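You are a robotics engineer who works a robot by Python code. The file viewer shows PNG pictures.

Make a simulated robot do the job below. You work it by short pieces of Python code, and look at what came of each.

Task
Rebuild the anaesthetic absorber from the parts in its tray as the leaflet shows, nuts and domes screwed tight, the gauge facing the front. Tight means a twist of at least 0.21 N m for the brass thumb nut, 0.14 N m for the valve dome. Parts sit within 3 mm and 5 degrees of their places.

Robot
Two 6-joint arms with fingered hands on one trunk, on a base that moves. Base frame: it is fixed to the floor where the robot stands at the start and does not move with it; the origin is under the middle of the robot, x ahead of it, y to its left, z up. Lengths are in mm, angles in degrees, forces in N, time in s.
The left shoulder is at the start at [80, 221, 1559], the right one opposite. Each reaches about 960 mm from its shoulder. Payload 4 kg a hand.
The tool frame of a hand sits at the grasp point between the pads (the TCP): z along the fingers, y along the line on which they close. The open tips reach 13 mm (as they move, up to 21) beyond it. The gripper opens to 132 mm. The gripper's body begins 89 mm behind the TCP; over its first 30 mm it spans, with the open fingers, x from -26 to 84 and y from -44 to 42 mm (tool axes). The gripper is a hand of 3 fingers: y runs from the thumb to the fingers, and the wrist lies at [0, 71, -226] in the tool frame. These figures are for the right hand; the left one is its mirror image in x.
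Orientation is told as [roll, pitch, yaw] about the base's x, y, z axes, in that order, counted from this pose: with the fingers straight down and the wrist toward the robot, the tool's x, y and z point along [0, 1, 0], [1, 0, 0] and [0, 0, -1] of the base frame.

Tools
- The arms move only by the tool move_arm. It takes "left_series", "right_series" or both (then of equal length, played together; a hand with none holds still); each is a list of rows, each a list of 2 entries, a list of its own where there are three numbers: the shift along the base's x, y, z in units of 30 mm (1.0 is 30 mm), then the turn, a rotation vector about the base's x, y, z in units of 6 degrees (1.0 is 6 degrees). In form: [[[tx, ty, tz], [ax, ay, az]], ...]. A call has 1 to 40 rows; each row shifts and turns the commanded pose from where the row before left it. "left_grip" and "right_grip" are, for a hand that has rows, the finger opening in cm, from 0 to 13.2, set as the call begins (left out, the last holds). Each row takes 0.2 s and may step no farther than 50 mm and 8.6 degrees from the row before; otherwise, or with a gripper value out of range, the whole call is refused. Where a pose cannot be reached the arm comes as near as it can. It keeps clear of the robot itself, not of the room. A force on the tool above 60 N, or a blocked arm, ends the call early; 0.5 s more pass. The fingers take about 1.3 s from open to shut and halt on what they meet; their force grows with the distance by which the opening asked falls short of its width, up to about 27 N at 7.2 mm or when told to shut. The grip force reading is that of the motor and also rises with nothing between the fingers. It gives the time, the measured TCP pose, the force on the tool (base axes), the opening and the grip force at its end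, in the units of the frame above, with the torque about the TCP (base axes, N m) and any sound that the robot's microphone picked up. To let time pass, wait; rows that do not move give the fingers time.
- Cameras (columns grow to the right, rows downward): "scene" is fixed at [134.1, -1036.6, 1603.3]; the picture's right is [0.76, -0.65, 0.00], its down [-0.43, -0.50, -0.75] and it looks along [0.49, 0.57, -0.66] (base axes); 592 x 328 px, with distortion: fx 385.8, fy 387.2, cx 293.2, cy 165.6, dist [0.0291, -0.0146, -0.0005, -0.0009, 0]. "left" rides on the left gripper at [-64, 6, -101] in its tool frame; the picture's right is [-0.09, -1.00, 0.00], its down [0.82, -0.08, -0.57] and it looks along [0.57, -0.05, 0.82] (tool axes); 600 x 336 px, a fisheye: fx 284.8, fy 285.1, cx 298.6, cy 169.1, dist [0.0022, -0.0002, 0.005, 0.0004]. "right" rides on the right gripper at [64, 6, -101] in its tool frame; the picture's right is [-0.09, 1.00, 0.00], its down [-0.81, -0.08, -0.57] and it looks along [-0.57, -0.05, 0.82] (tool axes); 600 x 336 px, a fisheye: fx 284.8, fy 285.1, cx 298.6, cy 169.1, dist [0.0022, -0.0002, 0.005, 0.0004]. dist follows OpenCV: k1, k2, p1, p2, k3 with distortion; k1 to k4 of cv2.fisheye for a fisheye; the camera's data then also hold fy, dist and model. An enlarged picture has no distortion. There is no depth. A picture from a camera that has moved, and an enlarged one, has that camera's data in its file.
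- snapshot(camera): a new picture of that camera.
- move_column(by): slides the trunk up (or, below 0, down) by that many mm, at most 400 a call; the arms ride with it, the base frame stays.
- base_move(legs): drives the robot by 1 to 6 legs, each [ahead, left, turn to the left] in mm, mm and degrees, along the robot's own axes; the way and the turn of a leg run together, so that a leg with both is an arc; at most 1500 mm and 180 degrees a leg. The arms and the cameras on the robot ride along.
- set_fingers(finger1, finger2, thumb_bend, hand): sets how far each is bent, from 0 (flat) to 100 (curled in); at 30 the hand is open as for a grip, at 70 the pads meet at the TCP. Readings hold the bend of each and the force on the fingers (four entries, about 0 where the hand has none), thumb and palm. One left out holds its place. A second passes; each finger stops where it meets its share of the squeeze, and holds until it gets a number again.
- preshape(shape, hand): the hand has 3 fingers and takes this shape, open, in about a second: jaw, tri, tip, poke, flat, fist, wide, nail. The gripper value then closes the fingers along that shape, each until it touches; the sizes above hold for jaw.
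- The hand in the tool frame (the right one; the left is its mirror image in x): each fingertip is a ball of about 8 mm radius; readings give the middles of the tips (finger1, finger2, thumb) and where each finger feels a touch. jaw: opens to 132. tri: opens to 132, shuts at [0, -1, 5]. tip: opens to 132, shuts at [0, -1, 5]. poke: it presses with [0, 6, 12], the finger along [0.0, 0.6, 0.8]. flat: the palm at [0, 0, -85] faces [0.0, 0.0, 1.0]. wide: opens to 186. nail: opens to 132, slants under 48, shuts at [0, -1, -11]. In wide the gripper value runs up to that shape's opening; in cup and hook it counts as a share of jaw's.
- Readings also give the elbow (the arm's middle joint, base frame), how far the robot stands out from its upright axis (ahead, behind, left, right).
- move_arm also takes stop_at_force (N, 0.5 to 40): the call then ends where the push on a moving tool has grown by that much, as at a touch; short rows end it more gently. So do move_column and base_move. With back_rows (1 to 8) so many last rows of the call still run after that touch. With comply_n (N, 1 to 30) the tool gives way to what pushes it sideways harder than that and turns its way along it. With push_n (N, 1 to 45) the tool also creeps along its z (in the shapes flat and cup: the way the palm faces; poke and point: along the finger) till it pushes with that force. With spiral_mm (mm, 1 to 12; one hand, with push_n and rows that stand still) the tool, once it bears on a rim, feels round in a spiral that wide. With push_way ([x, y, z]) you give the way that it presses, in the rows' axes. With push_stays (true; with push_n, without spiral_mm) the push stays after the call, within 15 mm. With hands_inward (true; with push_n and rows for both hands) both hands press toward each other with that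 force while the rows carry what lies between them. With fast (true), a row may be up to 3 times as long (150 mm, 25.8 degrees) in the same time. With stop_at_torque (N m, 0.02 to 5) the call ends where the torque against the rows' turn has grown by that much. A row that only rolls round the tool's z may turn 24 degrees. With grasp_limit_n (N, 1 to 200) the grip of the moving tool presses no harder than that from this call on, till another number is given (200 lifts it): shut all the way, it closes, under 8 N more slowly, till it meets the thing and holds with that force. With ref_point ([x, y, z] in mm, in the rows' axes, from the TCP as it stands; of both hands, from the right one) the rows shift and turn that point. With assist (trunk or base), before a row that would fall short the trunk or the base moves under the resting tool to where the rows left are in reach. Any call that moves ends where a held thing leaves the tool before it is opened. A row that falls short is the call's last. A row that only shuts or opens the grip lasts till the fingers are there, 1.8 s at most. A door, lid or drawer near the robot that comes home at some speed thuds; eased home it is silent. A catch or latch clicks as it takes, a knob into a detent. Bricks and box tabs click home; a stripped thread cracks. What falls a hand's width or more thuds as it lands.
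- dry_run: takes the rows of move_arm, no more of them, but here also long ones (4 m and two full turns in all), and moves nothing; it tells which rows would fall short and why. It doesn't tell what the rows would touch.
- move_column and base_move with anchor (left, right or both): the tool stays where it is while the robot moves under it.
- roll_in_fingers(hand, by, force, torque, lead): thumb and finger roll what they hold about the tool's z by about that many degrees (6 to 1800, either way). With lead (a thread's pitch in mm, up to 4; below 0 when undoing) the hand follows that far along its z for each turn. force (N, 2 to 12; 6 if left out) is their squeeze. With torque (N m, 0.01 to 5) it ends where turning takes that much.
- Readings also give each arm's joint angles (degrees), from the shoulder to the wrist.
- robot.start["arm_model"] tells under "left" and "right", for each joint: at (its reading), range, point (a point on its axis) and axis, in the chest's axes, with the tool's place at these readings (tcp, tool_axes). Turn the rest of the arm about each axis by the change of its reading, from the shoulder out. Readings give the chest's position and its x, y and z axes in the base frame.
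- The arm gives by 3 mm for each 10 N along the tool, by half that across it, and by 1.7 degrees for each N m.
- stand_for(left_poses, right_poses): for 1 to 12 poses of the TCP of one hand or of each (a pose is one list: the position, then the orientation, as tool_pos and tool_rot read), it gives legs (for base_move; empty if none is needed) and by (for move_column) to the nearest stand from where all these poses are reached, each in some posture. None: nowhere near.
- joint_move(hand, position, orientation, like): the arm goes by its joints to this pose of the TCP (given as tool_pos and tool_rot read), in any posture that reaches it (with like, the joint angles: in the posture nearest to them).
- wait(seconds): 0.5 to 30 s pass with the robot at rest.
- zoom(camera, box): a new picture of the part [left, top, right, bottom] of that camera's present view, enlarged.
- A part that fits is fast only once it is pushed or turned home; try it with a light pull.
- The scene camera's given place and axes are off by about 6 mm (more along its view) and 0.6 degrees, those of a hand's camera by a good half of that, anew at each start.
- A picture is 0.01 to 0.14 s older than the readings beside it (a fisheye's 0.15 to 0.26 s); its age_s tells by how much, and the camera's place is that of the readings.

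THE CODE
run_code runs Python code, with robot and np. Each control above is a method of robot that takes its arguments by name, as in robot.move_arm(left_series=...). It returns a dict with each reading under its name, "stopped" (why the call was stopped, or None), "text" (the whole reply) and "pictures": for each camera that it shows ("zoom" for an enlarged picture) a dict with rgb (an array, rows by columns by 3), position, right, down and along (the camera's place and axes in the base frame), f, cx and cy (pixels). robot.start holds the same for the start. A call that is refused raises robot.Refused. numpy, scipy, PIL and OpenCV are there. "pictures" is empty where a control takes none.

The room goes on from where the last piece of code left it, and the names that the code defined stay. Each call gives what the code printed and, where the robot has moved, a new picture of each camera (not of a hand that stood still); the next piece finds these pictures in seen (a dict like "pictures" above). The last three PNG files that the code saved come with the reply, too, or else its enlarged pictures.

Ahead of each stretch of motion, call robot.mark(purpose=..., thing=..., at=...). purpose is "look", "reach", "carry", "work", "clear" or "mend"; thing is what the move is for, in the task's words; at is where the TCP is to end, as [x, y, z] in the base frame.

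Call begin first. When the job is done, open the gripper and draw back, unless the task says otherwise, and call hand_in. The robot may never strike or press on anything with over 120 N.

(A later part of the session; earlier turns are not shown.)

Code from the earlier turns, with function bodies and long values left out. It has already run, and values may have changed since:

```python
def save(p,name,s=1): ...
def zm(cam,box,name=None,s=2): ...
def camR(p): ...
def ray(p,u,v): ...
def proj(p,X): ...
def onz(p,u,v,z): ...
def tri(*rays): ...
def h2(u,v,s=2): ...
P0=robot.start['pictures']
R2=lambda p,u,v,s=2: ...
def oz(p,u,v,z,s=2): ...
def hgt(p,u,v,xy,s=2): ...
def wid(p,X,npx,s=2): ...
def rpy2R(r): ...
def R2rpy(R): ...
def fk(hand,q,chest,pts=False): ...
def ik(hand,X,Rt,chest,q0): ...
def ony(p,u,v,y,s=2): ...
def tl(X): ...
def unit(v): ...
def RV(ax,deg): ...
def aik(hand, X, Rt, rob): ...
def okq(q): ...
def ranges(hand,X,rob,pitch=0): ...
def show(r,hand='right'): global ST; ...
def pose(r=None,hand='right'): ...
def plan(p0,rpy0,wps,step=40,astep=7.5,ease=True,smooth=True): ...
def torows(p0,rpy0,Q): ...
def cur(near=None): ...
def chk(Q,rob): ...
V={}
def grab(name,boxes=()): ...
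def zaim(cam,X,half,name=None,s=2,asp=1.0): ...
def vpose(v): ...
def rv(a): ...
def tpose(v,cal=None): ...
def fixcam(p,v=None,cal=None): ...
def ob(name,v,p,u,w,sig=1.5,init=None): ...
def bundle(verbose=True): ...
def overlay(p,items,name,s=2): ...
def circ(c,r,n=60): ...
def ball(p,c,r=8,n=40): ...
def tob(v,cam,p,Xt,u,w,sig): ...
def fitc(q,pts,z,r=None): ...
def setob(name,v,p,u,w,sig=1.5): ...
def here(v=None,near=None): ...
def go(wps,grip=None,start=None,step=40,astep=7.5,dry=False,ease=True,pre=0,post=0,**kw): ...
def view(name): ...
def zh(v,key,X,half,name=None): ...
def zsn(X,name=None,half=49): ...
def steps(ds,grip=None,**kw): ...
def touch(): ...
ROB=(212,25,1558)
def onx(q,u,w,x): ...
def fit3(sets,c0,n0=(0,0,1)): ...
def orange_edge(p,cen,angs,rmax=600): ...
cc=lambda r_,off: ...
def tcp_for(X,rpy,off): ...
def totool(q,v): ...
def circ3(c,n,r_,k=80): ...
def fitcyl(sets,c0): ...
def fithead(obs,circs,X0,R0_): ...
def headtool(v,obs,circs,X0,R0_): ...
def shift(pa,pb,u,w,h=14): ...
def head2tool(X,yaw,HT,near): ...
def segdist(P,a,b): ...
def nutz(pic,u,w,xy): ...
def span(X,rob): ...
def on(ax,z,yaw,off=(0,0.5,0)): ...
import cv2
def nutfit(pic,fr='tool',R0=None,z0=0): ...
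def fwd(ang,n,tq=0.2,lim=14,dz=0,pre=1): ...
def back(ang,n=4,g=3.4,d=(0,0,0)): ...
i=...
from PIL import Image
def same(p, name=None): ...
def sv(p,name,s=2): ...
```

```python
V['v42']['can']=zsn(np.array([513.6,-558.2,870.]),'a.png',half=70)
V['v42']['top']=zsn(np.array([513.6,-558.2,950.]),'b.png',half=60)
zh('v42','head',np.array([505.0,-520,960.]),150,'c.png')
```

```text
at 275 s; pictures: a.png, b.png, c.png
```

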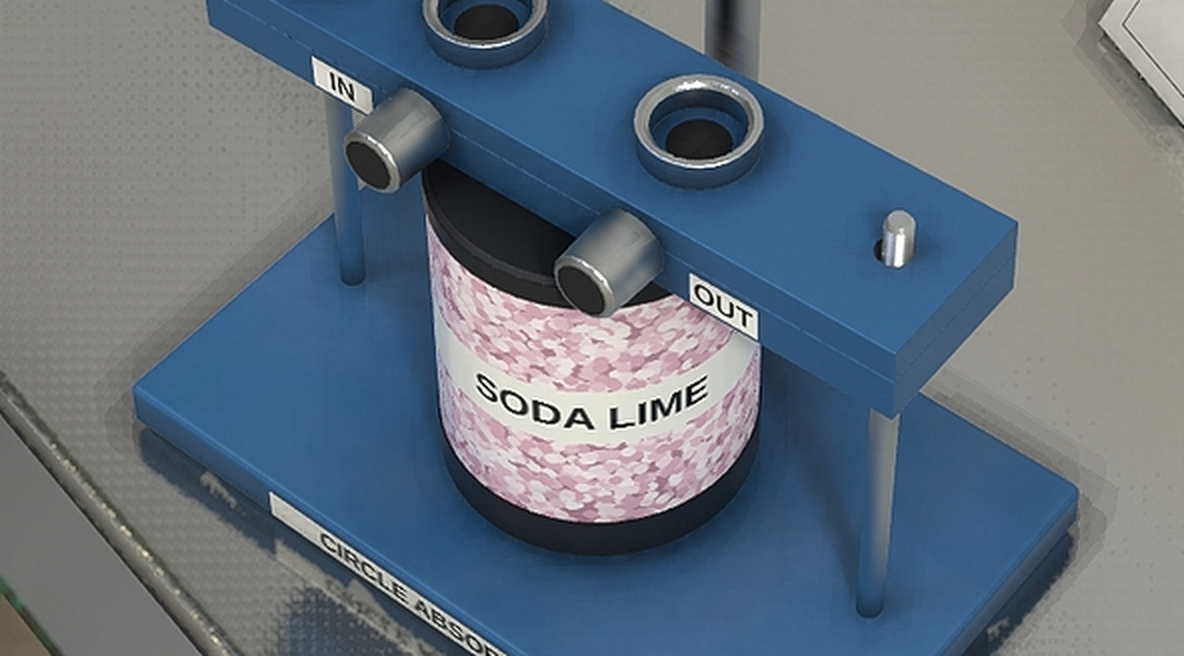

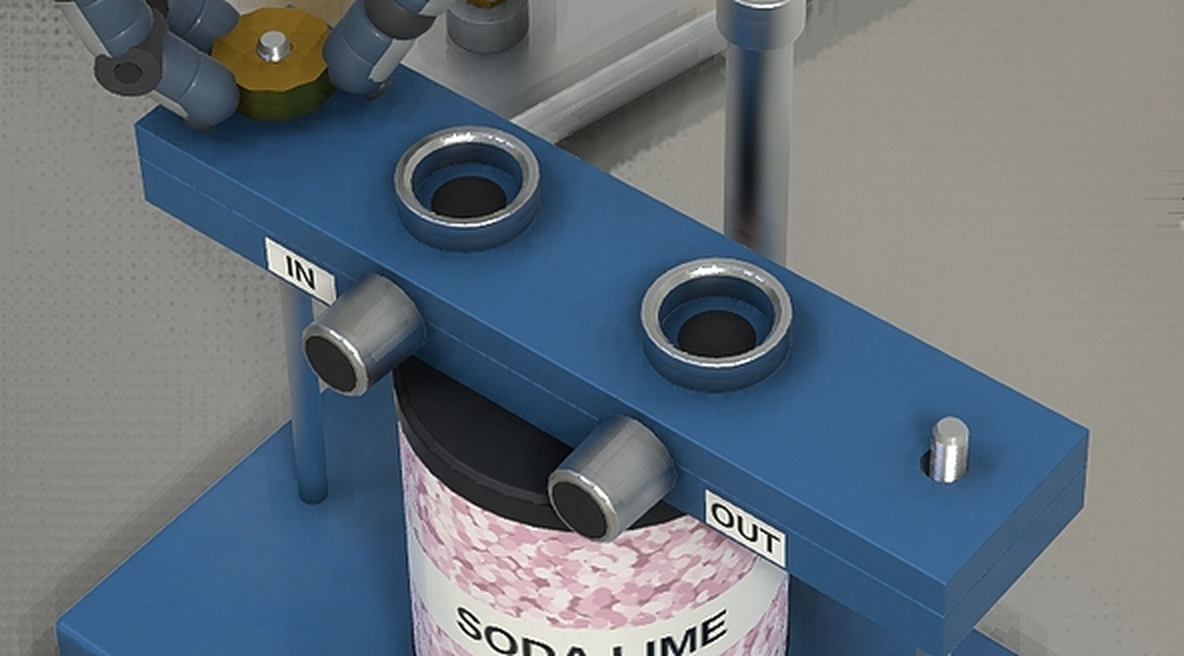

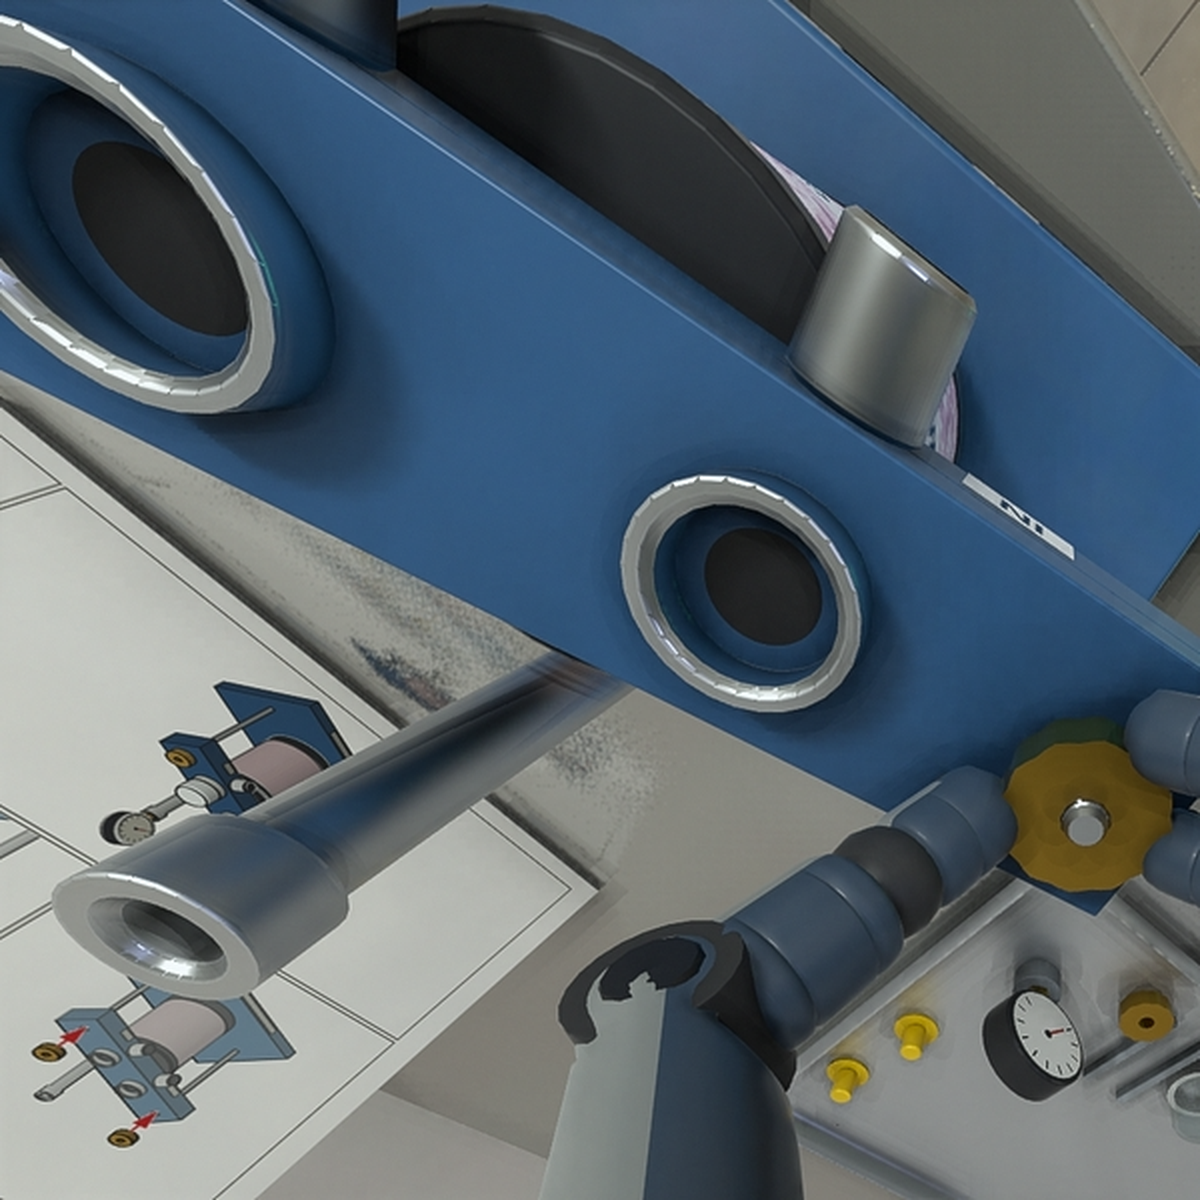

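```python
def rebox(p,name=None):
    P=P0['scene']; 
    return None
pa=V['v29']['sR']; pb=zsn(np.array([533.,-655.8,975.]),'a.png',half=49)
print(pa['cx'],pa['cy'],pb['cx'],pb['cy'])
def up(p,s=4): return cv2.resize(cv2.cvtColor(p['rgb'],cv2.COLOR_RGB2GRAY).astype(np.float32),None,fx=s,fy=s,interpolation=cv2.INTER_CUBIC)
def mv(pa,pb,u,w,h=24,rng=36):
    # u,w in 2x coords of pa ; result in 2x px, after removing the box offset
    a=up(pa); b=up(pb); du=(pb['cx']-pa['cx'])*4; dw=(pb['cy']-pa['cy'])*4
    U,W=2*u,2*w; h*=2; r=2*rng; ub,wb=int(round(U+du)),int(round(W+dw))
    x0,y0=max(0,ub-h-r),max(0,wb-h-r)
    m=cv2.matchTemplate(b[y0:wb+h+r,x0:ub+h+r],a[W-h:W+h,U-h:U+h],cv2.TM_CCOEFF_NORMED); _,mx,_,l=cv2.minMaxLoc(m)
    return round((l[0]+x0+h-U-du)/2,1),round((l[1]+y0+h-W-dw)/2,1),round(mx,2)
for nm,(u,w) in dict(rodtop=(596,291),cRB=(766,319),cRF=(589,507),cRFb=(584,594),out=(345,428),port=(142,400),seatR=(315,164),lime=(240,570),soda=(70,560),gran=(200,490),gran2=(90,470),gran3=(340,615)).items():
    print(nm,mv(pa,pb,u,w,h=(12 if nm=='rodtop' else 70 if nm=='seatR' else 24)))
for k in V:
    for kk in V[k]:
        if isinstance(V[k][kk],dict) and 'rgb' in V[k][kk] and kk!='pic': print(k,kk,round(float(V[k][kk]['f'])),round(float(V[k][kk]['cx'])),round(float(V[k][kk]['cy'])),end=' | ')
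```

```text
158.1 -127.4 164.1 -127.6
rodtop (0.5, -0.1, 0.99)
cRB (0.0, -21.1, 0.99)
cRF (2.0, -20.1, 0.93)
cRFb (2.5, -18.1, 0.95)
out (1.0, -11.6, 0.97)
port (5.5, -1.1, 0.97)
seatR (-5.0, -10.6, 0.94)
lime (4.0, -1.1, 0.99)
soda (3.5, 1.4, 0.98)
gran (3.5, -1.1, 0.98)
gran2 (3.0, 0.4, 0.98)
gran3 (4.0, -1.1, 0.99)
v1 scene 2345 866 608 | v2 scene 2337 563 727 | v3 scene 2335 532 535 | v12 scene 2333 381 -206 | v13 scene 2333 381 -230 | v14 scene 2333 381 -230 | v15 scene 2333 388 505 | v17 scene 2333 376 -200 | v17 scene2 2333 376 -31 | v18 scene 2333 376 -200 | v19 scene 2337 581 421 | v20 scene 2337 587 421 | v21 scene 2337 587 439 | v24 scene 2337 587 475 | v25 scene 2337 587 475 | v26 sL 2335 575 168 | v26 sR 2331 158 -67 | v27 sL 2335 575 168 | v27 sR 2331 158 -67 | v28 sL 2335 575 114 | v28 sR 2331 158 -127 | v29 sL 2335 575 114 | v29 sR 2331 158 -127 | v30 scene 2339 708 487 | v32 scene 2335 575 150 | v33 scene 2335 575 150 | v34 scene 2335 575 150 | v35 scene 2335 575 137 | v36 scene 2335 575 137 | v37 scene 2335 575 137 | v38 scene 2335 575 137 | v39 scene 2335 575 137 | v40 scene 2335 575 137 | v41 scene 2335 575 137 | v42 scene 2335 575 137 | v42 scene2 2331 279 -79 | v42 can 1633 352 -82 | v42 top 1905 361 -10 |
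at 275 s; pictures: a.png
```

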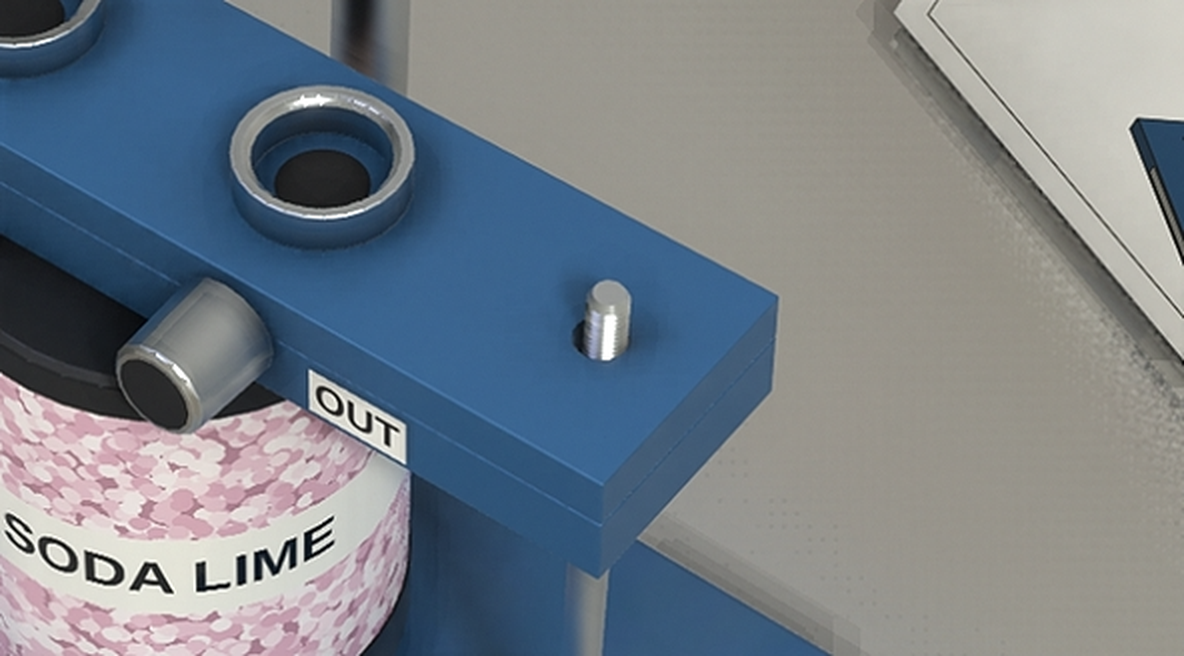

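```python
sv(V['v14']['scene'],'a.png'); sv(V['v18']['scene'],'b.png')
V['v42']['bot']=zsn(np.array([500,-570,835.]),'c.png',half=49)
```

```text
at 275 s; pictures: a.png, b.png, c.png
```

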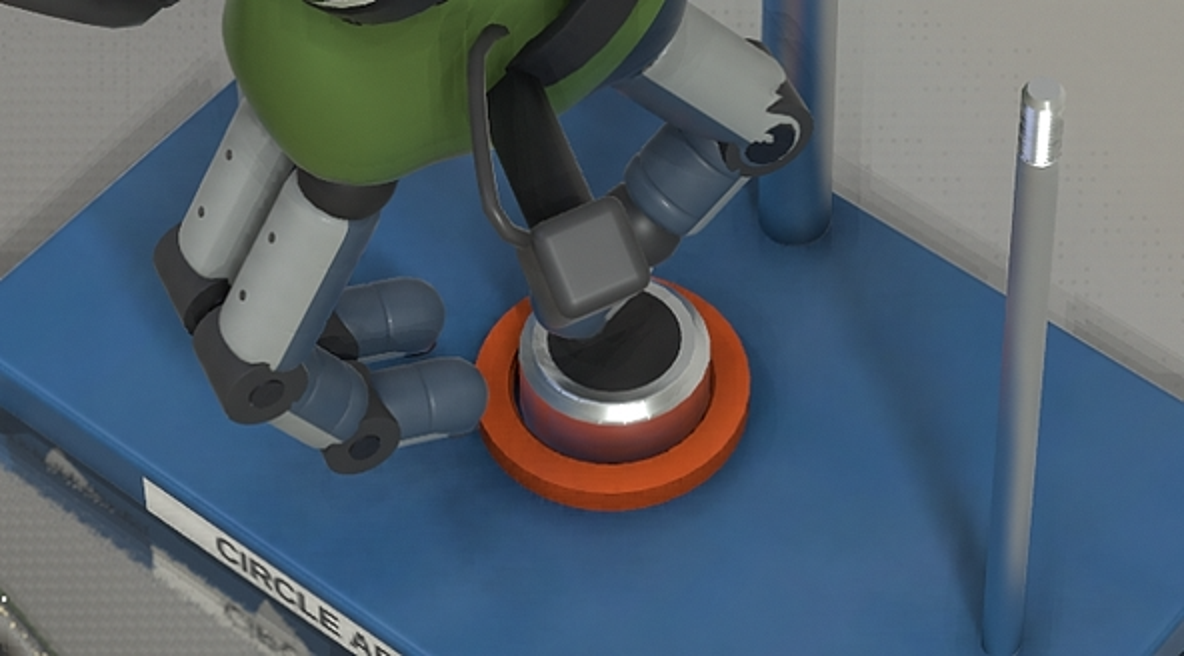

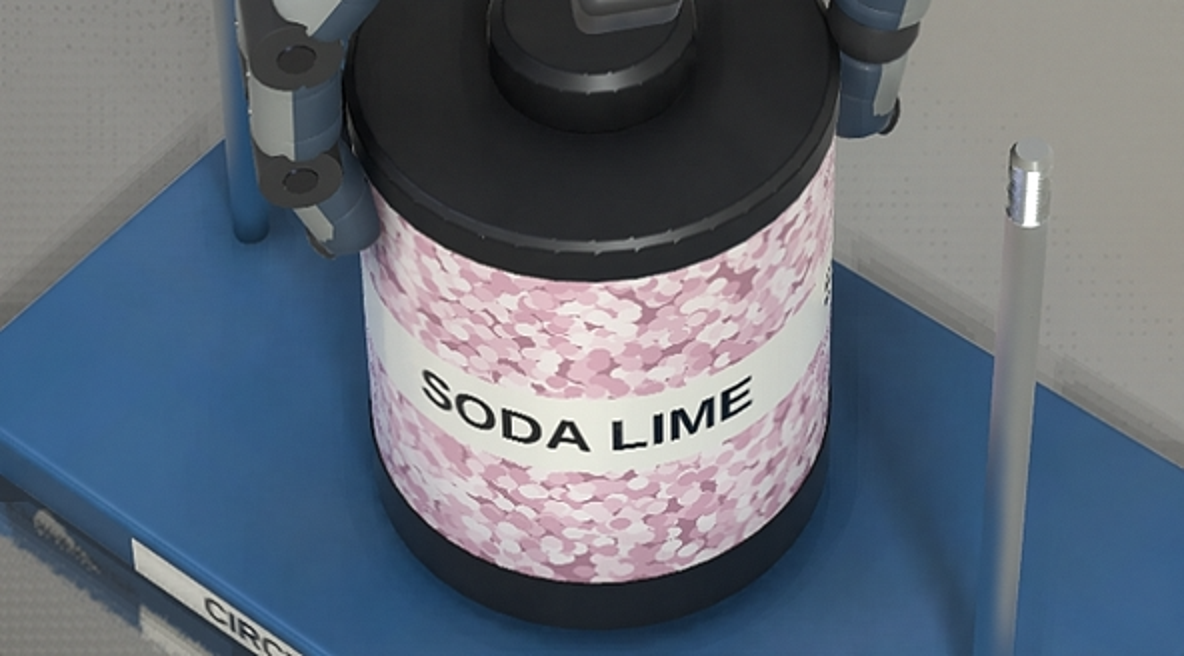

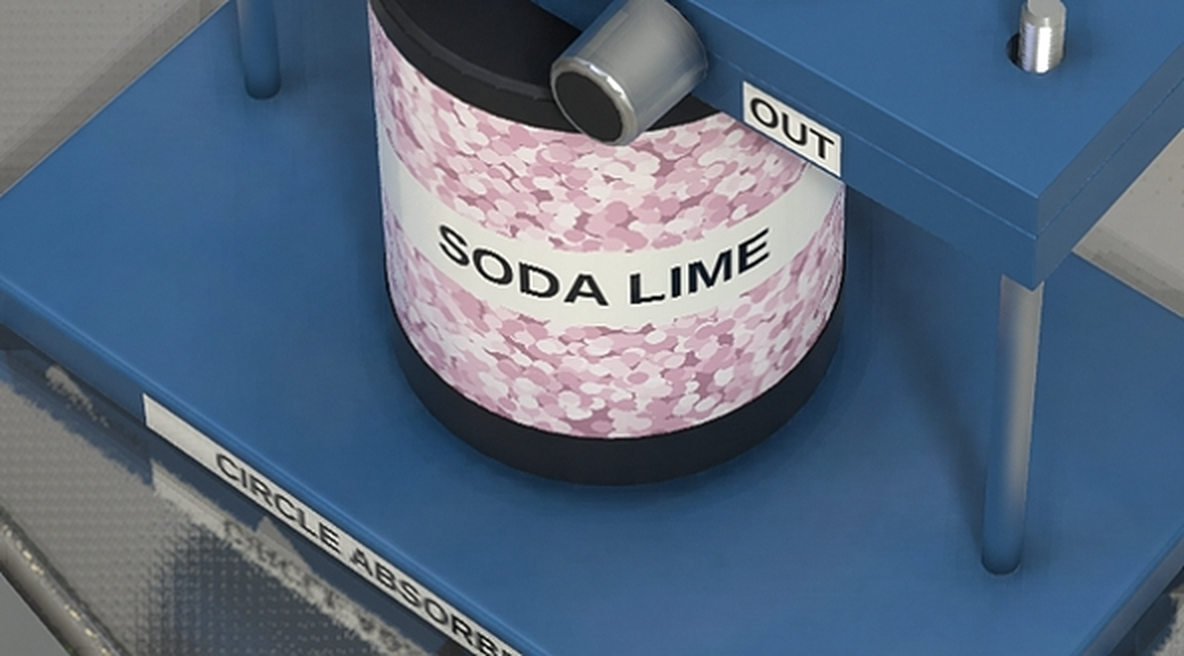

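```python
pa=V['v18']['scene']; pb=V['v42']['bot']
for nm,(u,w) in dict(rodfoot=(250,225),lab=(160,560),soda=(480,410),lime=(680,420),g1=(600,320),g2=(600,530),g3=(460,500),g4=(740,510),edge=(600,590)).items(): print(nm,mv(pa,pb,u,w,h=24,rng=20))
q=fixcam(pb)
def edgepts(p,us,w0,w1,sign=1):
    g=cv2.GaussianBlur(cv2.resize(p['rgb'].astype(np.float32),None,fx=2,fy=2,interpolation=cv2.INTER_CUBIC),(0,0),1.2)
    out=[]
    for u in us:
        a,b=w0(u),w1(u); col=g[a:b,u,2]; d=sign*np.gradient(col); out.append((u,a+int(np.argmax(d))))
    return out
el=lambda u,c,ry: int(c+ry*np.sqrt(max(0,1-((u-617)/228)**2)))
lo=edgepts(pb,range(430,810,20),lambda u:el(u,300,185)-15,lambda u:el(u,300,185)+15,1)
hi=edgepts(pb,range(410,830,20),lambda u:el(u,258,180)-15,lambda u:el(u,258,180)+15,-1)
print(lo,hi)
for z in (824,826,828,830,832): print('lo',z,fitc(q,lo,z)[:3])
for z in (838,840,842,844,846): print('hi',z,fitc(q,hi,z)[:3])
q=fixcam(V['v14']['scene'])
ring=[(476,385),(500,447),(545,478),(615,492),(680,478),(730,440),(750,385),(730,325),(690,293)]
for z in (826,828,830): print('ringtop',z,fitc(q,ring,z)[:3])
sp=[(519,350),(540,400),(615,425),(690,400),(711,350),(690,300)]
for z in (834,836,838): print('spig',z,fitc(q,sp,z)[:3])
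```

```text
rodfoot (-0.3, 0.2, 0.96)
lab (6.7, 4.7, 1.0)
soda (5.7, -0.8, 0.99)
lime (5.7, -2.8, 0.99)
g1 (6.2, -3.3, 0.97)
g2 (5.7, -1.3, 0.97)
g3 (5.2, 0.2, 0.97)
g4 (5.2, -1.8, 0.99)
edge (5.7, -0.8, 1.0)
[(430, 413), (450, 432), (470, 445), (490, 457), (510, 467), (530, 473), (550, 479), (570, 482), (590, 485), (610, 485), (630, 485), (650, 483), (670, 479), (690, 474), (710, 467), (730, 459), (750, 448), (770, 435), (790, 419)] [(410, 340), (430, 366), (450, 384), (470, 399), (490, 410), (510, 419), (530, 425), (550, 431), (570, 434), (590, 437), (610, 438), (630, 437), (650, 434), (670, 431), (690, 426), (710, 419), (730, 411), (750, 400), (770, 387), (790, 370), (810, 348)]
lo 824 (array([ 514.8, -556.2,  824. ]), np.float64(48.19), 0.18)
lo 826 (array([ 513.8, -557.5,  826. ]), np.float64(48.07), 0.18)
lo 828 (array([ 512.8, -558.7,  828. ]), np.float64(47.94), 0.18)
lo 830 (array([ 511.8, -559.9,  830. ]), np.float64(47.82), 0.18)
lo 832 (array([ 510.8, -561.2,  832. ]), np.float64(47.7), 0.18)
hi 838 (array([ 515.4, -555.6,  838. ]), np.float64(47.62), 0.17)
hi 840 (array([ 514.4, -556.8,  840. ]), np.float64(47.49), 0.17)
hi 842 (array([ 513.3, -558.1,  842. ]), np.float64(47.37), 0.17)
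hi 844 (array([ 512.3, -559.3,  844. ]), np.float64(47.24), 0.17)
hi 846 (array([ 511.3, -560.6,  846. ]), np.float64(47.12), 0.17)
ringtop 826 (array([ 513.2, -557.6,  826. ]), np.float64(28.66), 0.19)
ringtop 828 (array([ 512.3, -558.8,  828. ]), np.float64(28.59), 0.19)
ringtop 830 (array([ 511.3, -560.1,  830. ]), np.float64(28.51), 0.19)
spig 834 (array([ 515. , -556.2,  834. ]), np.float64(20.19), 0.39)
spig 836 (array([ 514. , -557.5,  836. ]), np.float64(20.14), 0.39)
spig 838 (array([ 513. , -558.7,  838. ]), np.float64(20.08), 0.39)
at 275 s; pictures: none, as the robot has not moved
```

```python
def headR(save=None):
    pb=zsn(np.array([533.,-655.8,975.]),save,half=49); pa=V['v29']['sR']
    o={nm:mv(pa,pb,u,w,h=(70 if nm=='seatR' else 24))[:2] for nm,(u,w) in dict(cRB=(766,319),cRF=(589,507),out=(345,428),port=(142,400),seatR=(315,164),lime=(240,570)).items()}
    print('   head',{k:(float(v[0]),float(v[1])) for k,v in o.items()}); return (o['cRB'][1]+o['cRF'][1])/2
def quiet(f,*a,**k):
    import io,contextlib
    with contextlib.redirect_stdout(io.StringIO()): r=f(*a,**k)
    print('  t',r['t'],r['stopped'],'pos',r['right_tool_pos'],'yaw',r['right_tool_rot'][2],'F',r['right_wrist_force'],'T',r['right_wrist_torque'],'w',r['right_grip_width'],'gf',r['right_grasp_force'],[l for l in r['text'].split('\n') if 'sound' in l.lower() or 'heard' in l.lower()])
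    return r
robot.mark(purpose='mend',thing='left brass thumb nut',at=[494,-460,986])
quiet(steps,[[0,0,0.3/6,0,0,14]]*6)
d=headR()
for i in range(3):
    quiet(back,-84,4,3.4,(0,0,0.1))
    quiet(steps,[[0]*6]+[[0,0,0.3/6,0,0,14]]*6,grip=0,grasp_limit_n=14)
    d=headR()
    if d>-4: break
d=headR('a.png')
view('v43')
zh('v43','nut',np.array([494.0,-460.3,988.]),60,'b.png')
V['v43']['scene']=zsn(np.array([494.0,-460.3,990.]),'c.png',half=49)
```

```text
t 277.2 None pos [494.6, -460.0, 985.0] yaw -136.2 F [2.6, 0.8, 0.7] T [-0.04, -0.03, -0.06] w 22.6 gf 13.9 []
   head {'cRB': (-2.5, -11.6), 'cRF': (-4.0, -12.6), 'out': (-3.0, -8.6), 'port': (0.5, -2.6), 'seatR': (-4.5, -8.1), 'lime': (0.0, -1.1)}
  t 279.6 None pos [494.3, -460.4, 985.8] yaw 139.9 F [-0.1, 0.2, -0.6] T [-0.03, -0.01, -0.01] w 34.9 gf 0.0 []
  t 282.2 None pos [495.6, -460.1, 985.1] yaw -135.7 F [3.8, -1.5, 0.3] T [-0.02, 0.0, -0.03] w 21.8 gf 13.7 []
   head {'cRB': (0.0, -10.6), 'cRF': (0.0, -11.1), 'out': (0.0, -7.6), 'port': (3.0, -2.6), 'seatR': (-2.0, -7.1), 'lime': (1.5, -1.1)}
  t 285.4 None pos [493.9, -461.9, 985.6] yaw 139.6 F [-0.3, -0.6, -0.3] T [0.02, 0.03, -0.01] w 34.5 gf 0.0 []
  t 287.9 None pos [494.5, -458.7, 985.0] yaw -135.9 F [3.4, 0.3, 1.2] T [-0.02, -0.02, -0.07] w 21.7 gf 14.1 []
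   head {'cRB': (3.5, -11.6), 'cRF': (4.5, -11.6), 'out': (4.0, -8.1), 'port': (8.0, -1.6), 'seatR': (1.5, -7.1), 'lime': (2.0, -0.1)}
  t 290.4 None pos [494.3, -460.0, 986.4] yaw 139.7 F [0.9, -0.6, 0.7] T [-0.01, -0.01, 0.02] w 33.6 gf 0.1 []
  t 292.8 None pos [495.0, -459.8, 985.2] yaw -136.0 F [2.1, 2.8, -0.2] T [-0.01, 0.03, -0.03] w 21.1 gf 13.7 []
   head {'cRB': (5.5, -9.1), 'cRF': (7.0, -8.6), 'out': (6.0, -6.1), 'port': (10.0, -0.1), 'seatR': (4.0, -5.6), 'lime': (2.5, 0.4)}
   head {'cRB': (5.5, -9.1), 'cRF': (7.0, -8.6), 'out': (6.0, -6.1), 'port': (10.0, -0.1), 'seatR': (4.0, -5.6), 'lime': (2.5, 0.4)}
v43 pose [ 494.7 -459.5  985.7] [   0.2   -0.  -136. ]
at 293 s; pictures: scene, right, a.png, b.png, c.png
```

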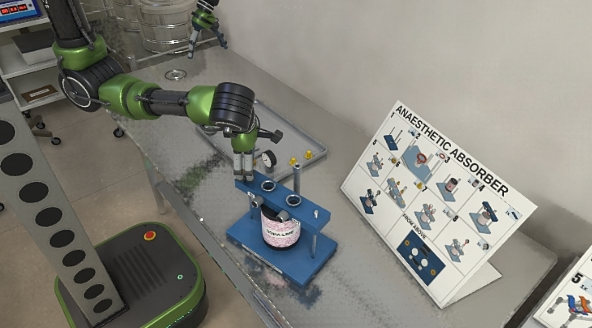

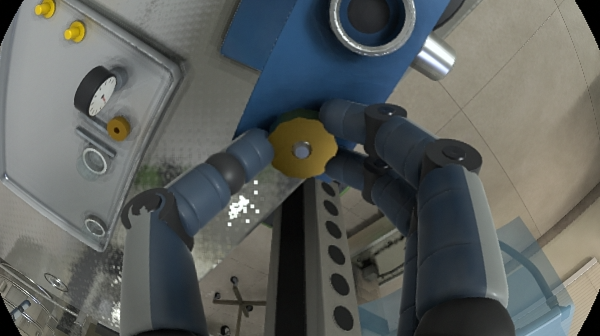

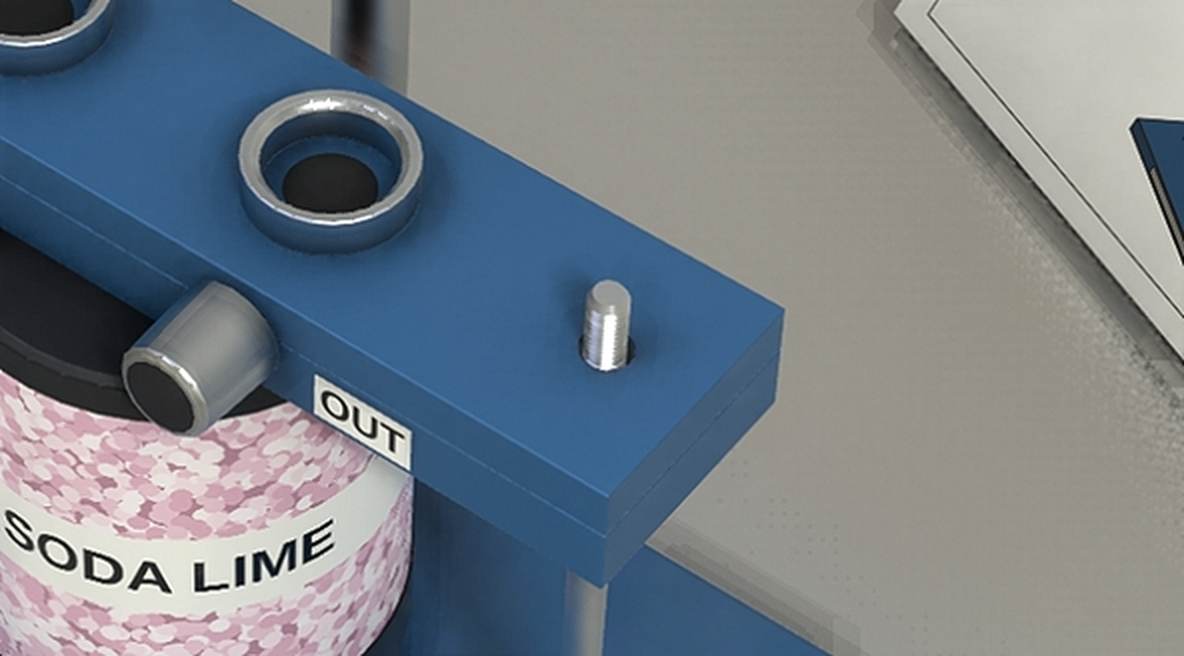

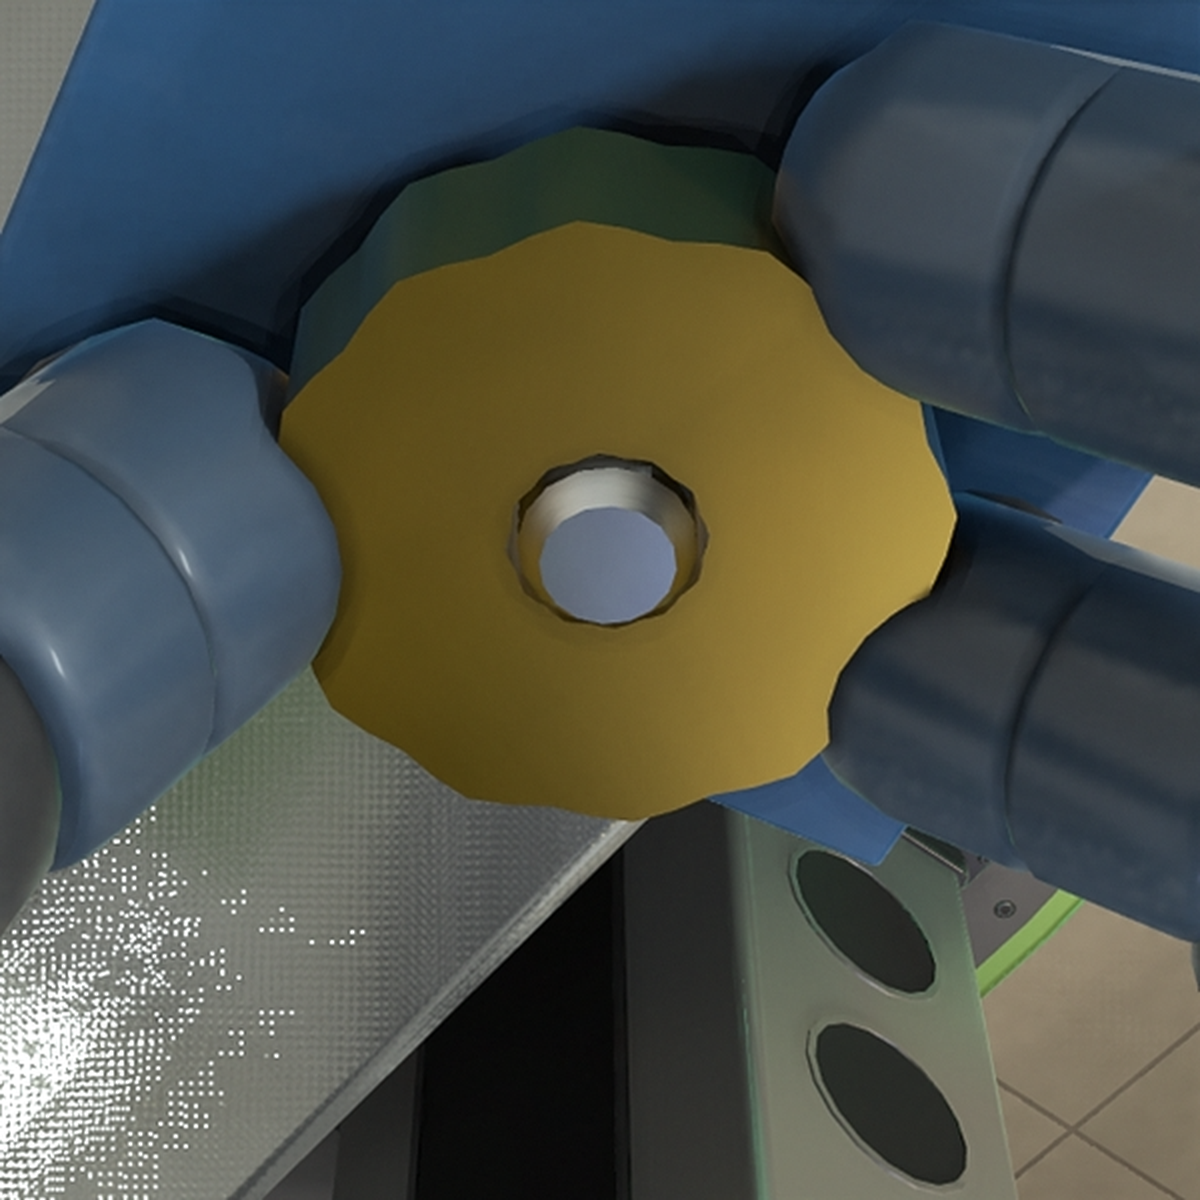

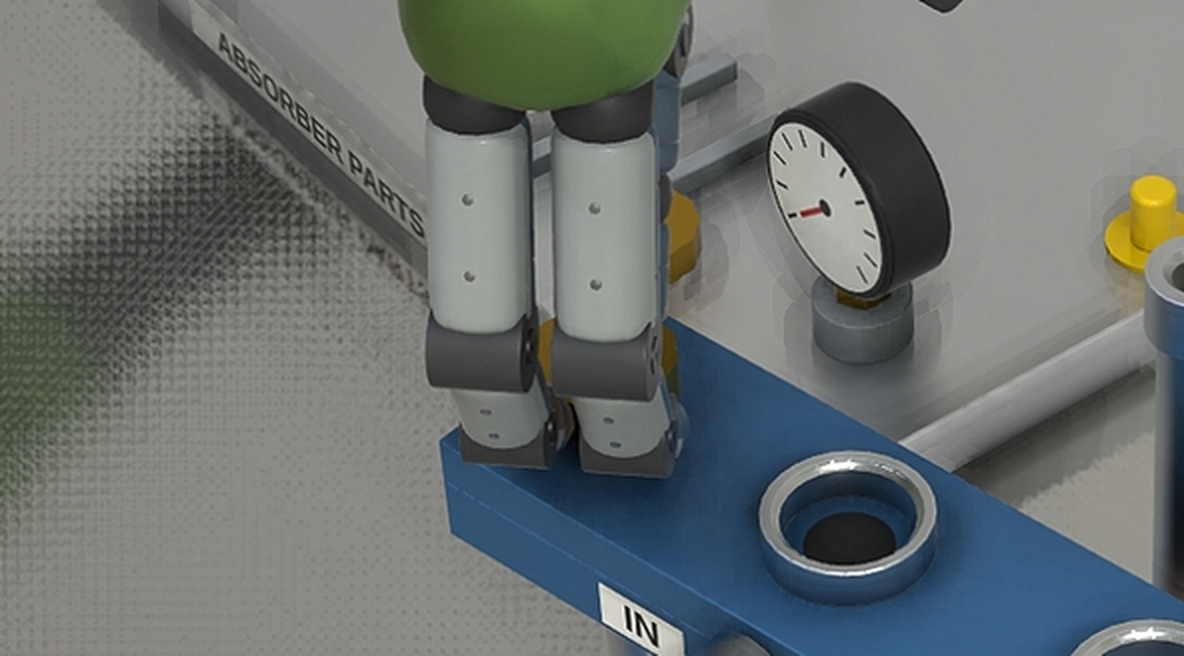

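```python
def totool(v,pic,u,w,xt):
    q=fixcam(pic); X,R=tpose(v); o,d=ray(q,*h2(u,w)); o=R.T@(o-X); d=R.T@d; t=(xt-o[0])/d[0]; return (o+d*t).round(1)
p=V['v40']['scene']
print('hub2 face',totool('v40',p,413,375,22),'hub1 face',totool('v40',p,335,252,23),'nail',totool('v40',p,500,447,12),totool('v40',p,470,425,14),'tip',totool('v40',p,510,405,12))
print('thumb nail',totool('v40',p,730,405,4),'hub',totool('v40',p,840,212,12))
sv(p,'a.png',3)
zh('v43','tray',np.array([628.8,-271.6,815.]),45,'b.png')
V['v43']['nut2']=zsn(np.array([628.8,-271.6,815.]),'c.png',half=49)
print(ranges('right',np.array([628.8,-271.6,820.]),ROB),ranges('right',np.array([628.8,-271.6,900.]),ROB),ranges('right',np.array([600,-330,1000.]),ROB))
```

```text
hub2 face [ 22.   32.6 -12.6] hub1 face [ 23.   44.1 -44.7] nail [12.  19.2 15.8] [14.  24.3  8. ] tip [12.  16.4  4.5]
thumb nail [  4.  -25.6  11.9] hub [ 12.  -49.4 -45.3]
[(-180, 162), (172, 180)] [(-180, -68), (44, 160), (174, 180)] [(-180, -106), (60, 148), (164, 180)]
at 293 s; pictures: a.png, b.png, c.png
```

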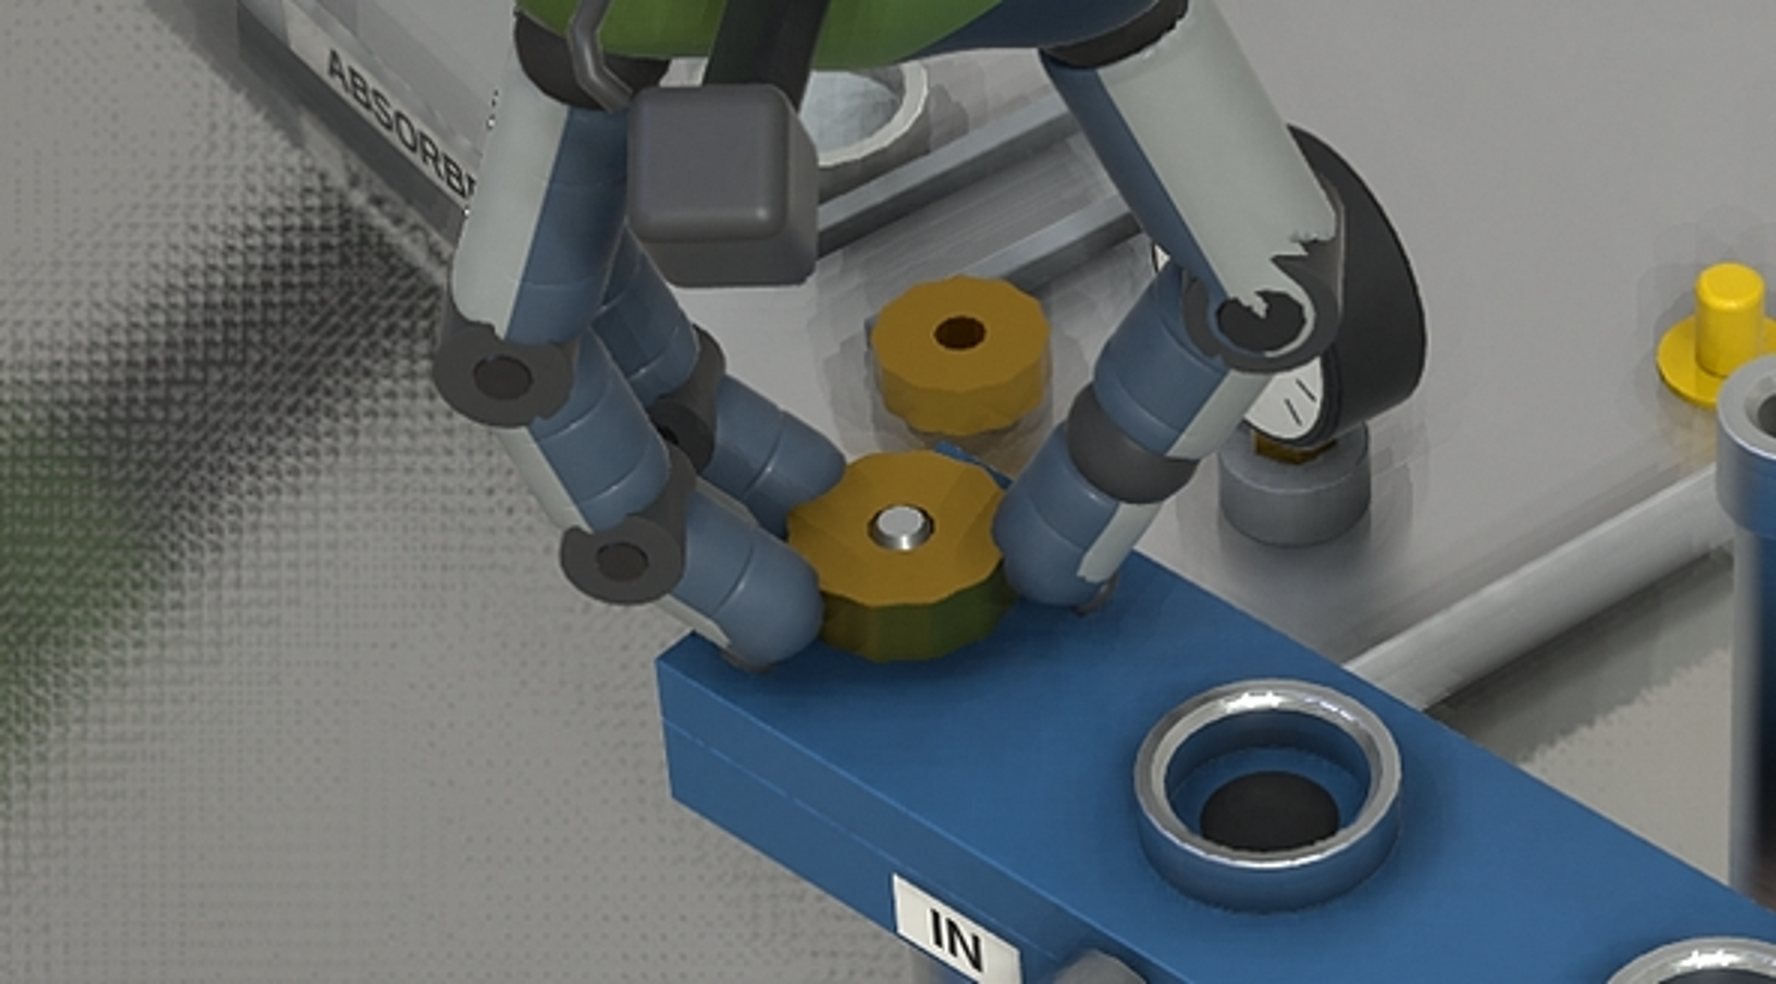

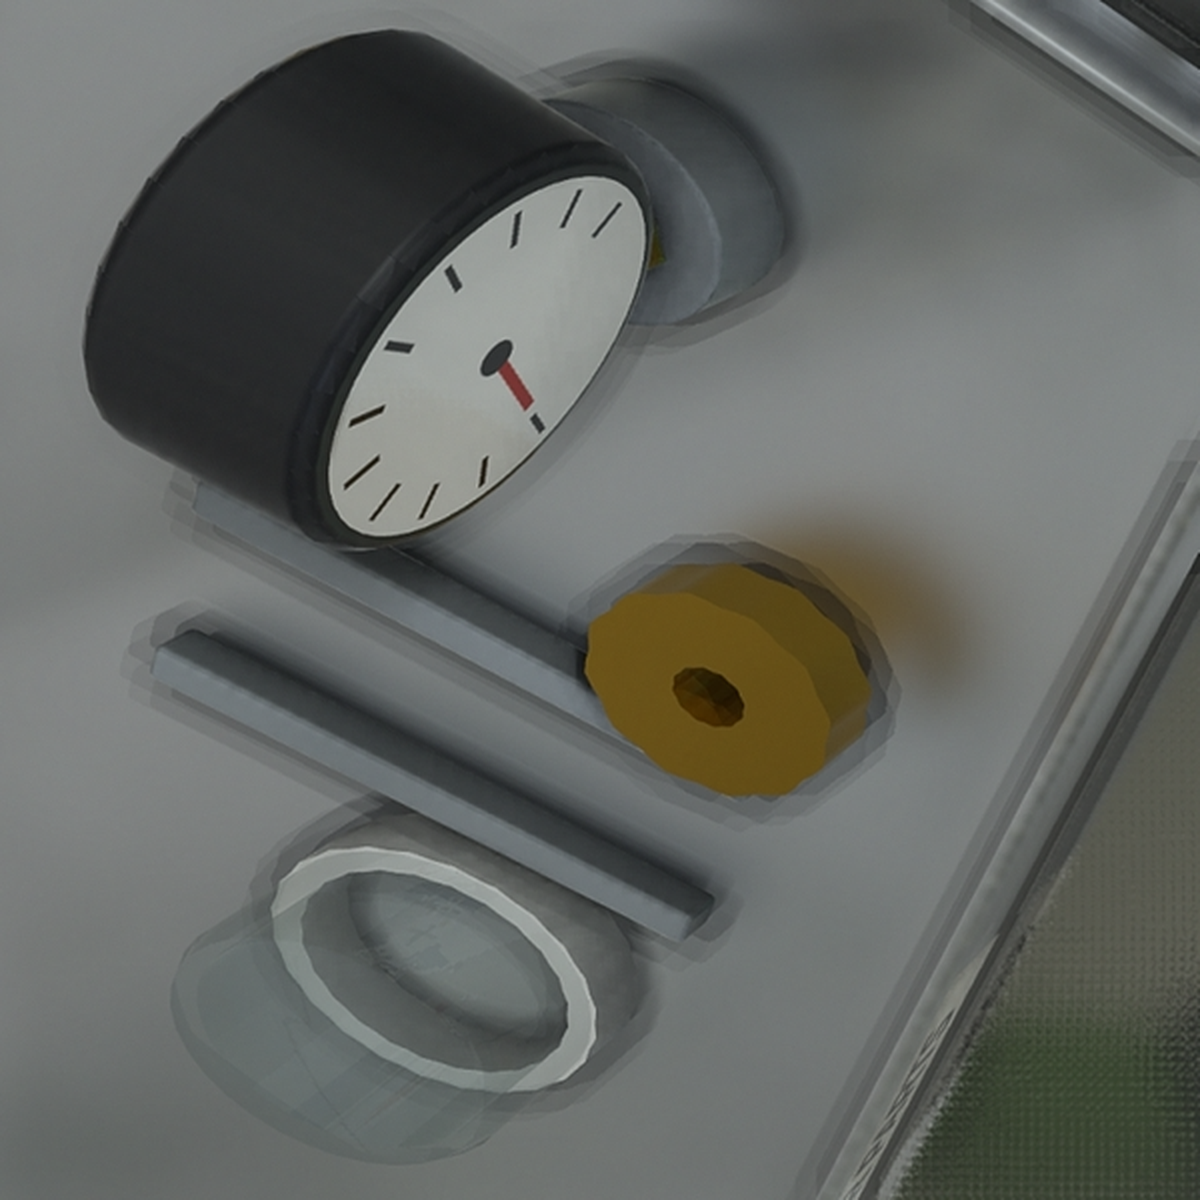

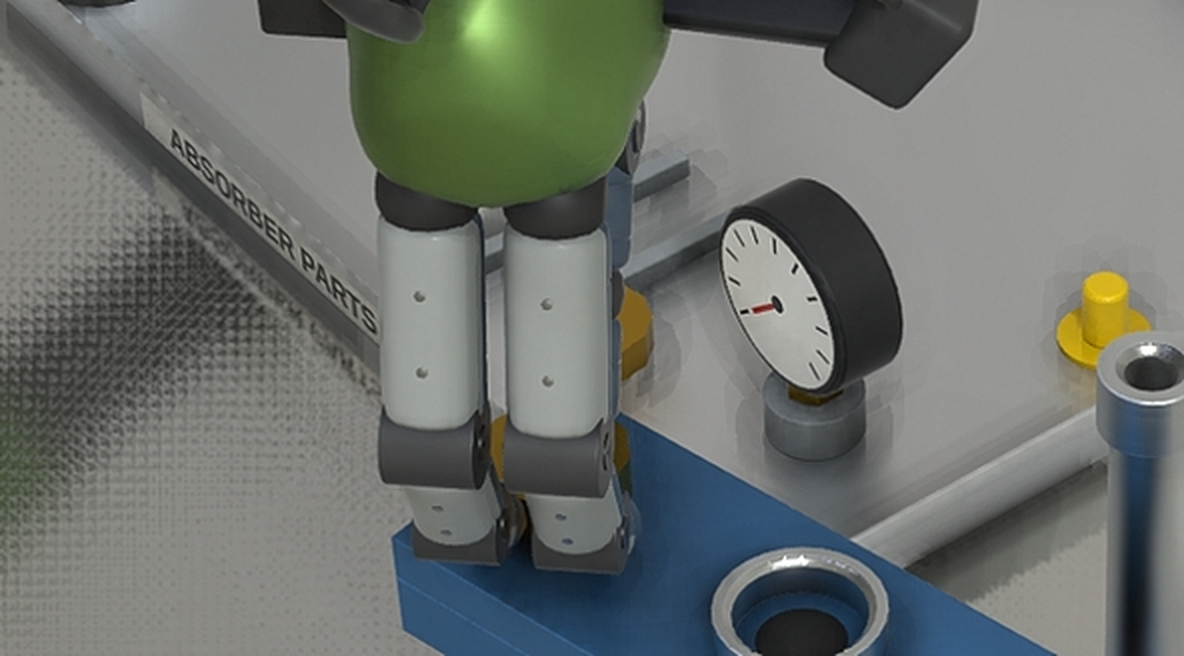

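```python
robot.mark(purpose='mend',thing='left brass thumb nut',at=[494,-460,988])
quiet(steps,[[0]*6,[-0.4,-0.4,2.0]],grip=3.4)
d=headR('a.png')
view('v44')
zh('v44','nut',np.array([494.0,-460.3,988.]),60,'b.png')
V['v44']['scene']=zsn(np.array([494.0,-460.3,990.]),'c.png',half=49)
```

```text
t 294.4 None pos [494.0, -461.2, 987.1] yaw -136.0 F [0.2, 0.1, 0.3] T [0.01, -0.03, 0.02] w 33.8 gf 0.1 []
   head {'cRB': (6.0, -10.6), 'cRF': (7.0, -10.1), 'out': (6.0, -7.1), 'port': (10.5, -0.1), 'seatR': (3.5, -6.6), 'lime': (3.0, 0.9)}
v44 pose [ 493.8 -461.3  987.3] [   0.    -0.2 -136.1]
at 294 s; pictures: scene, right, a.png, b.png, c.png
```

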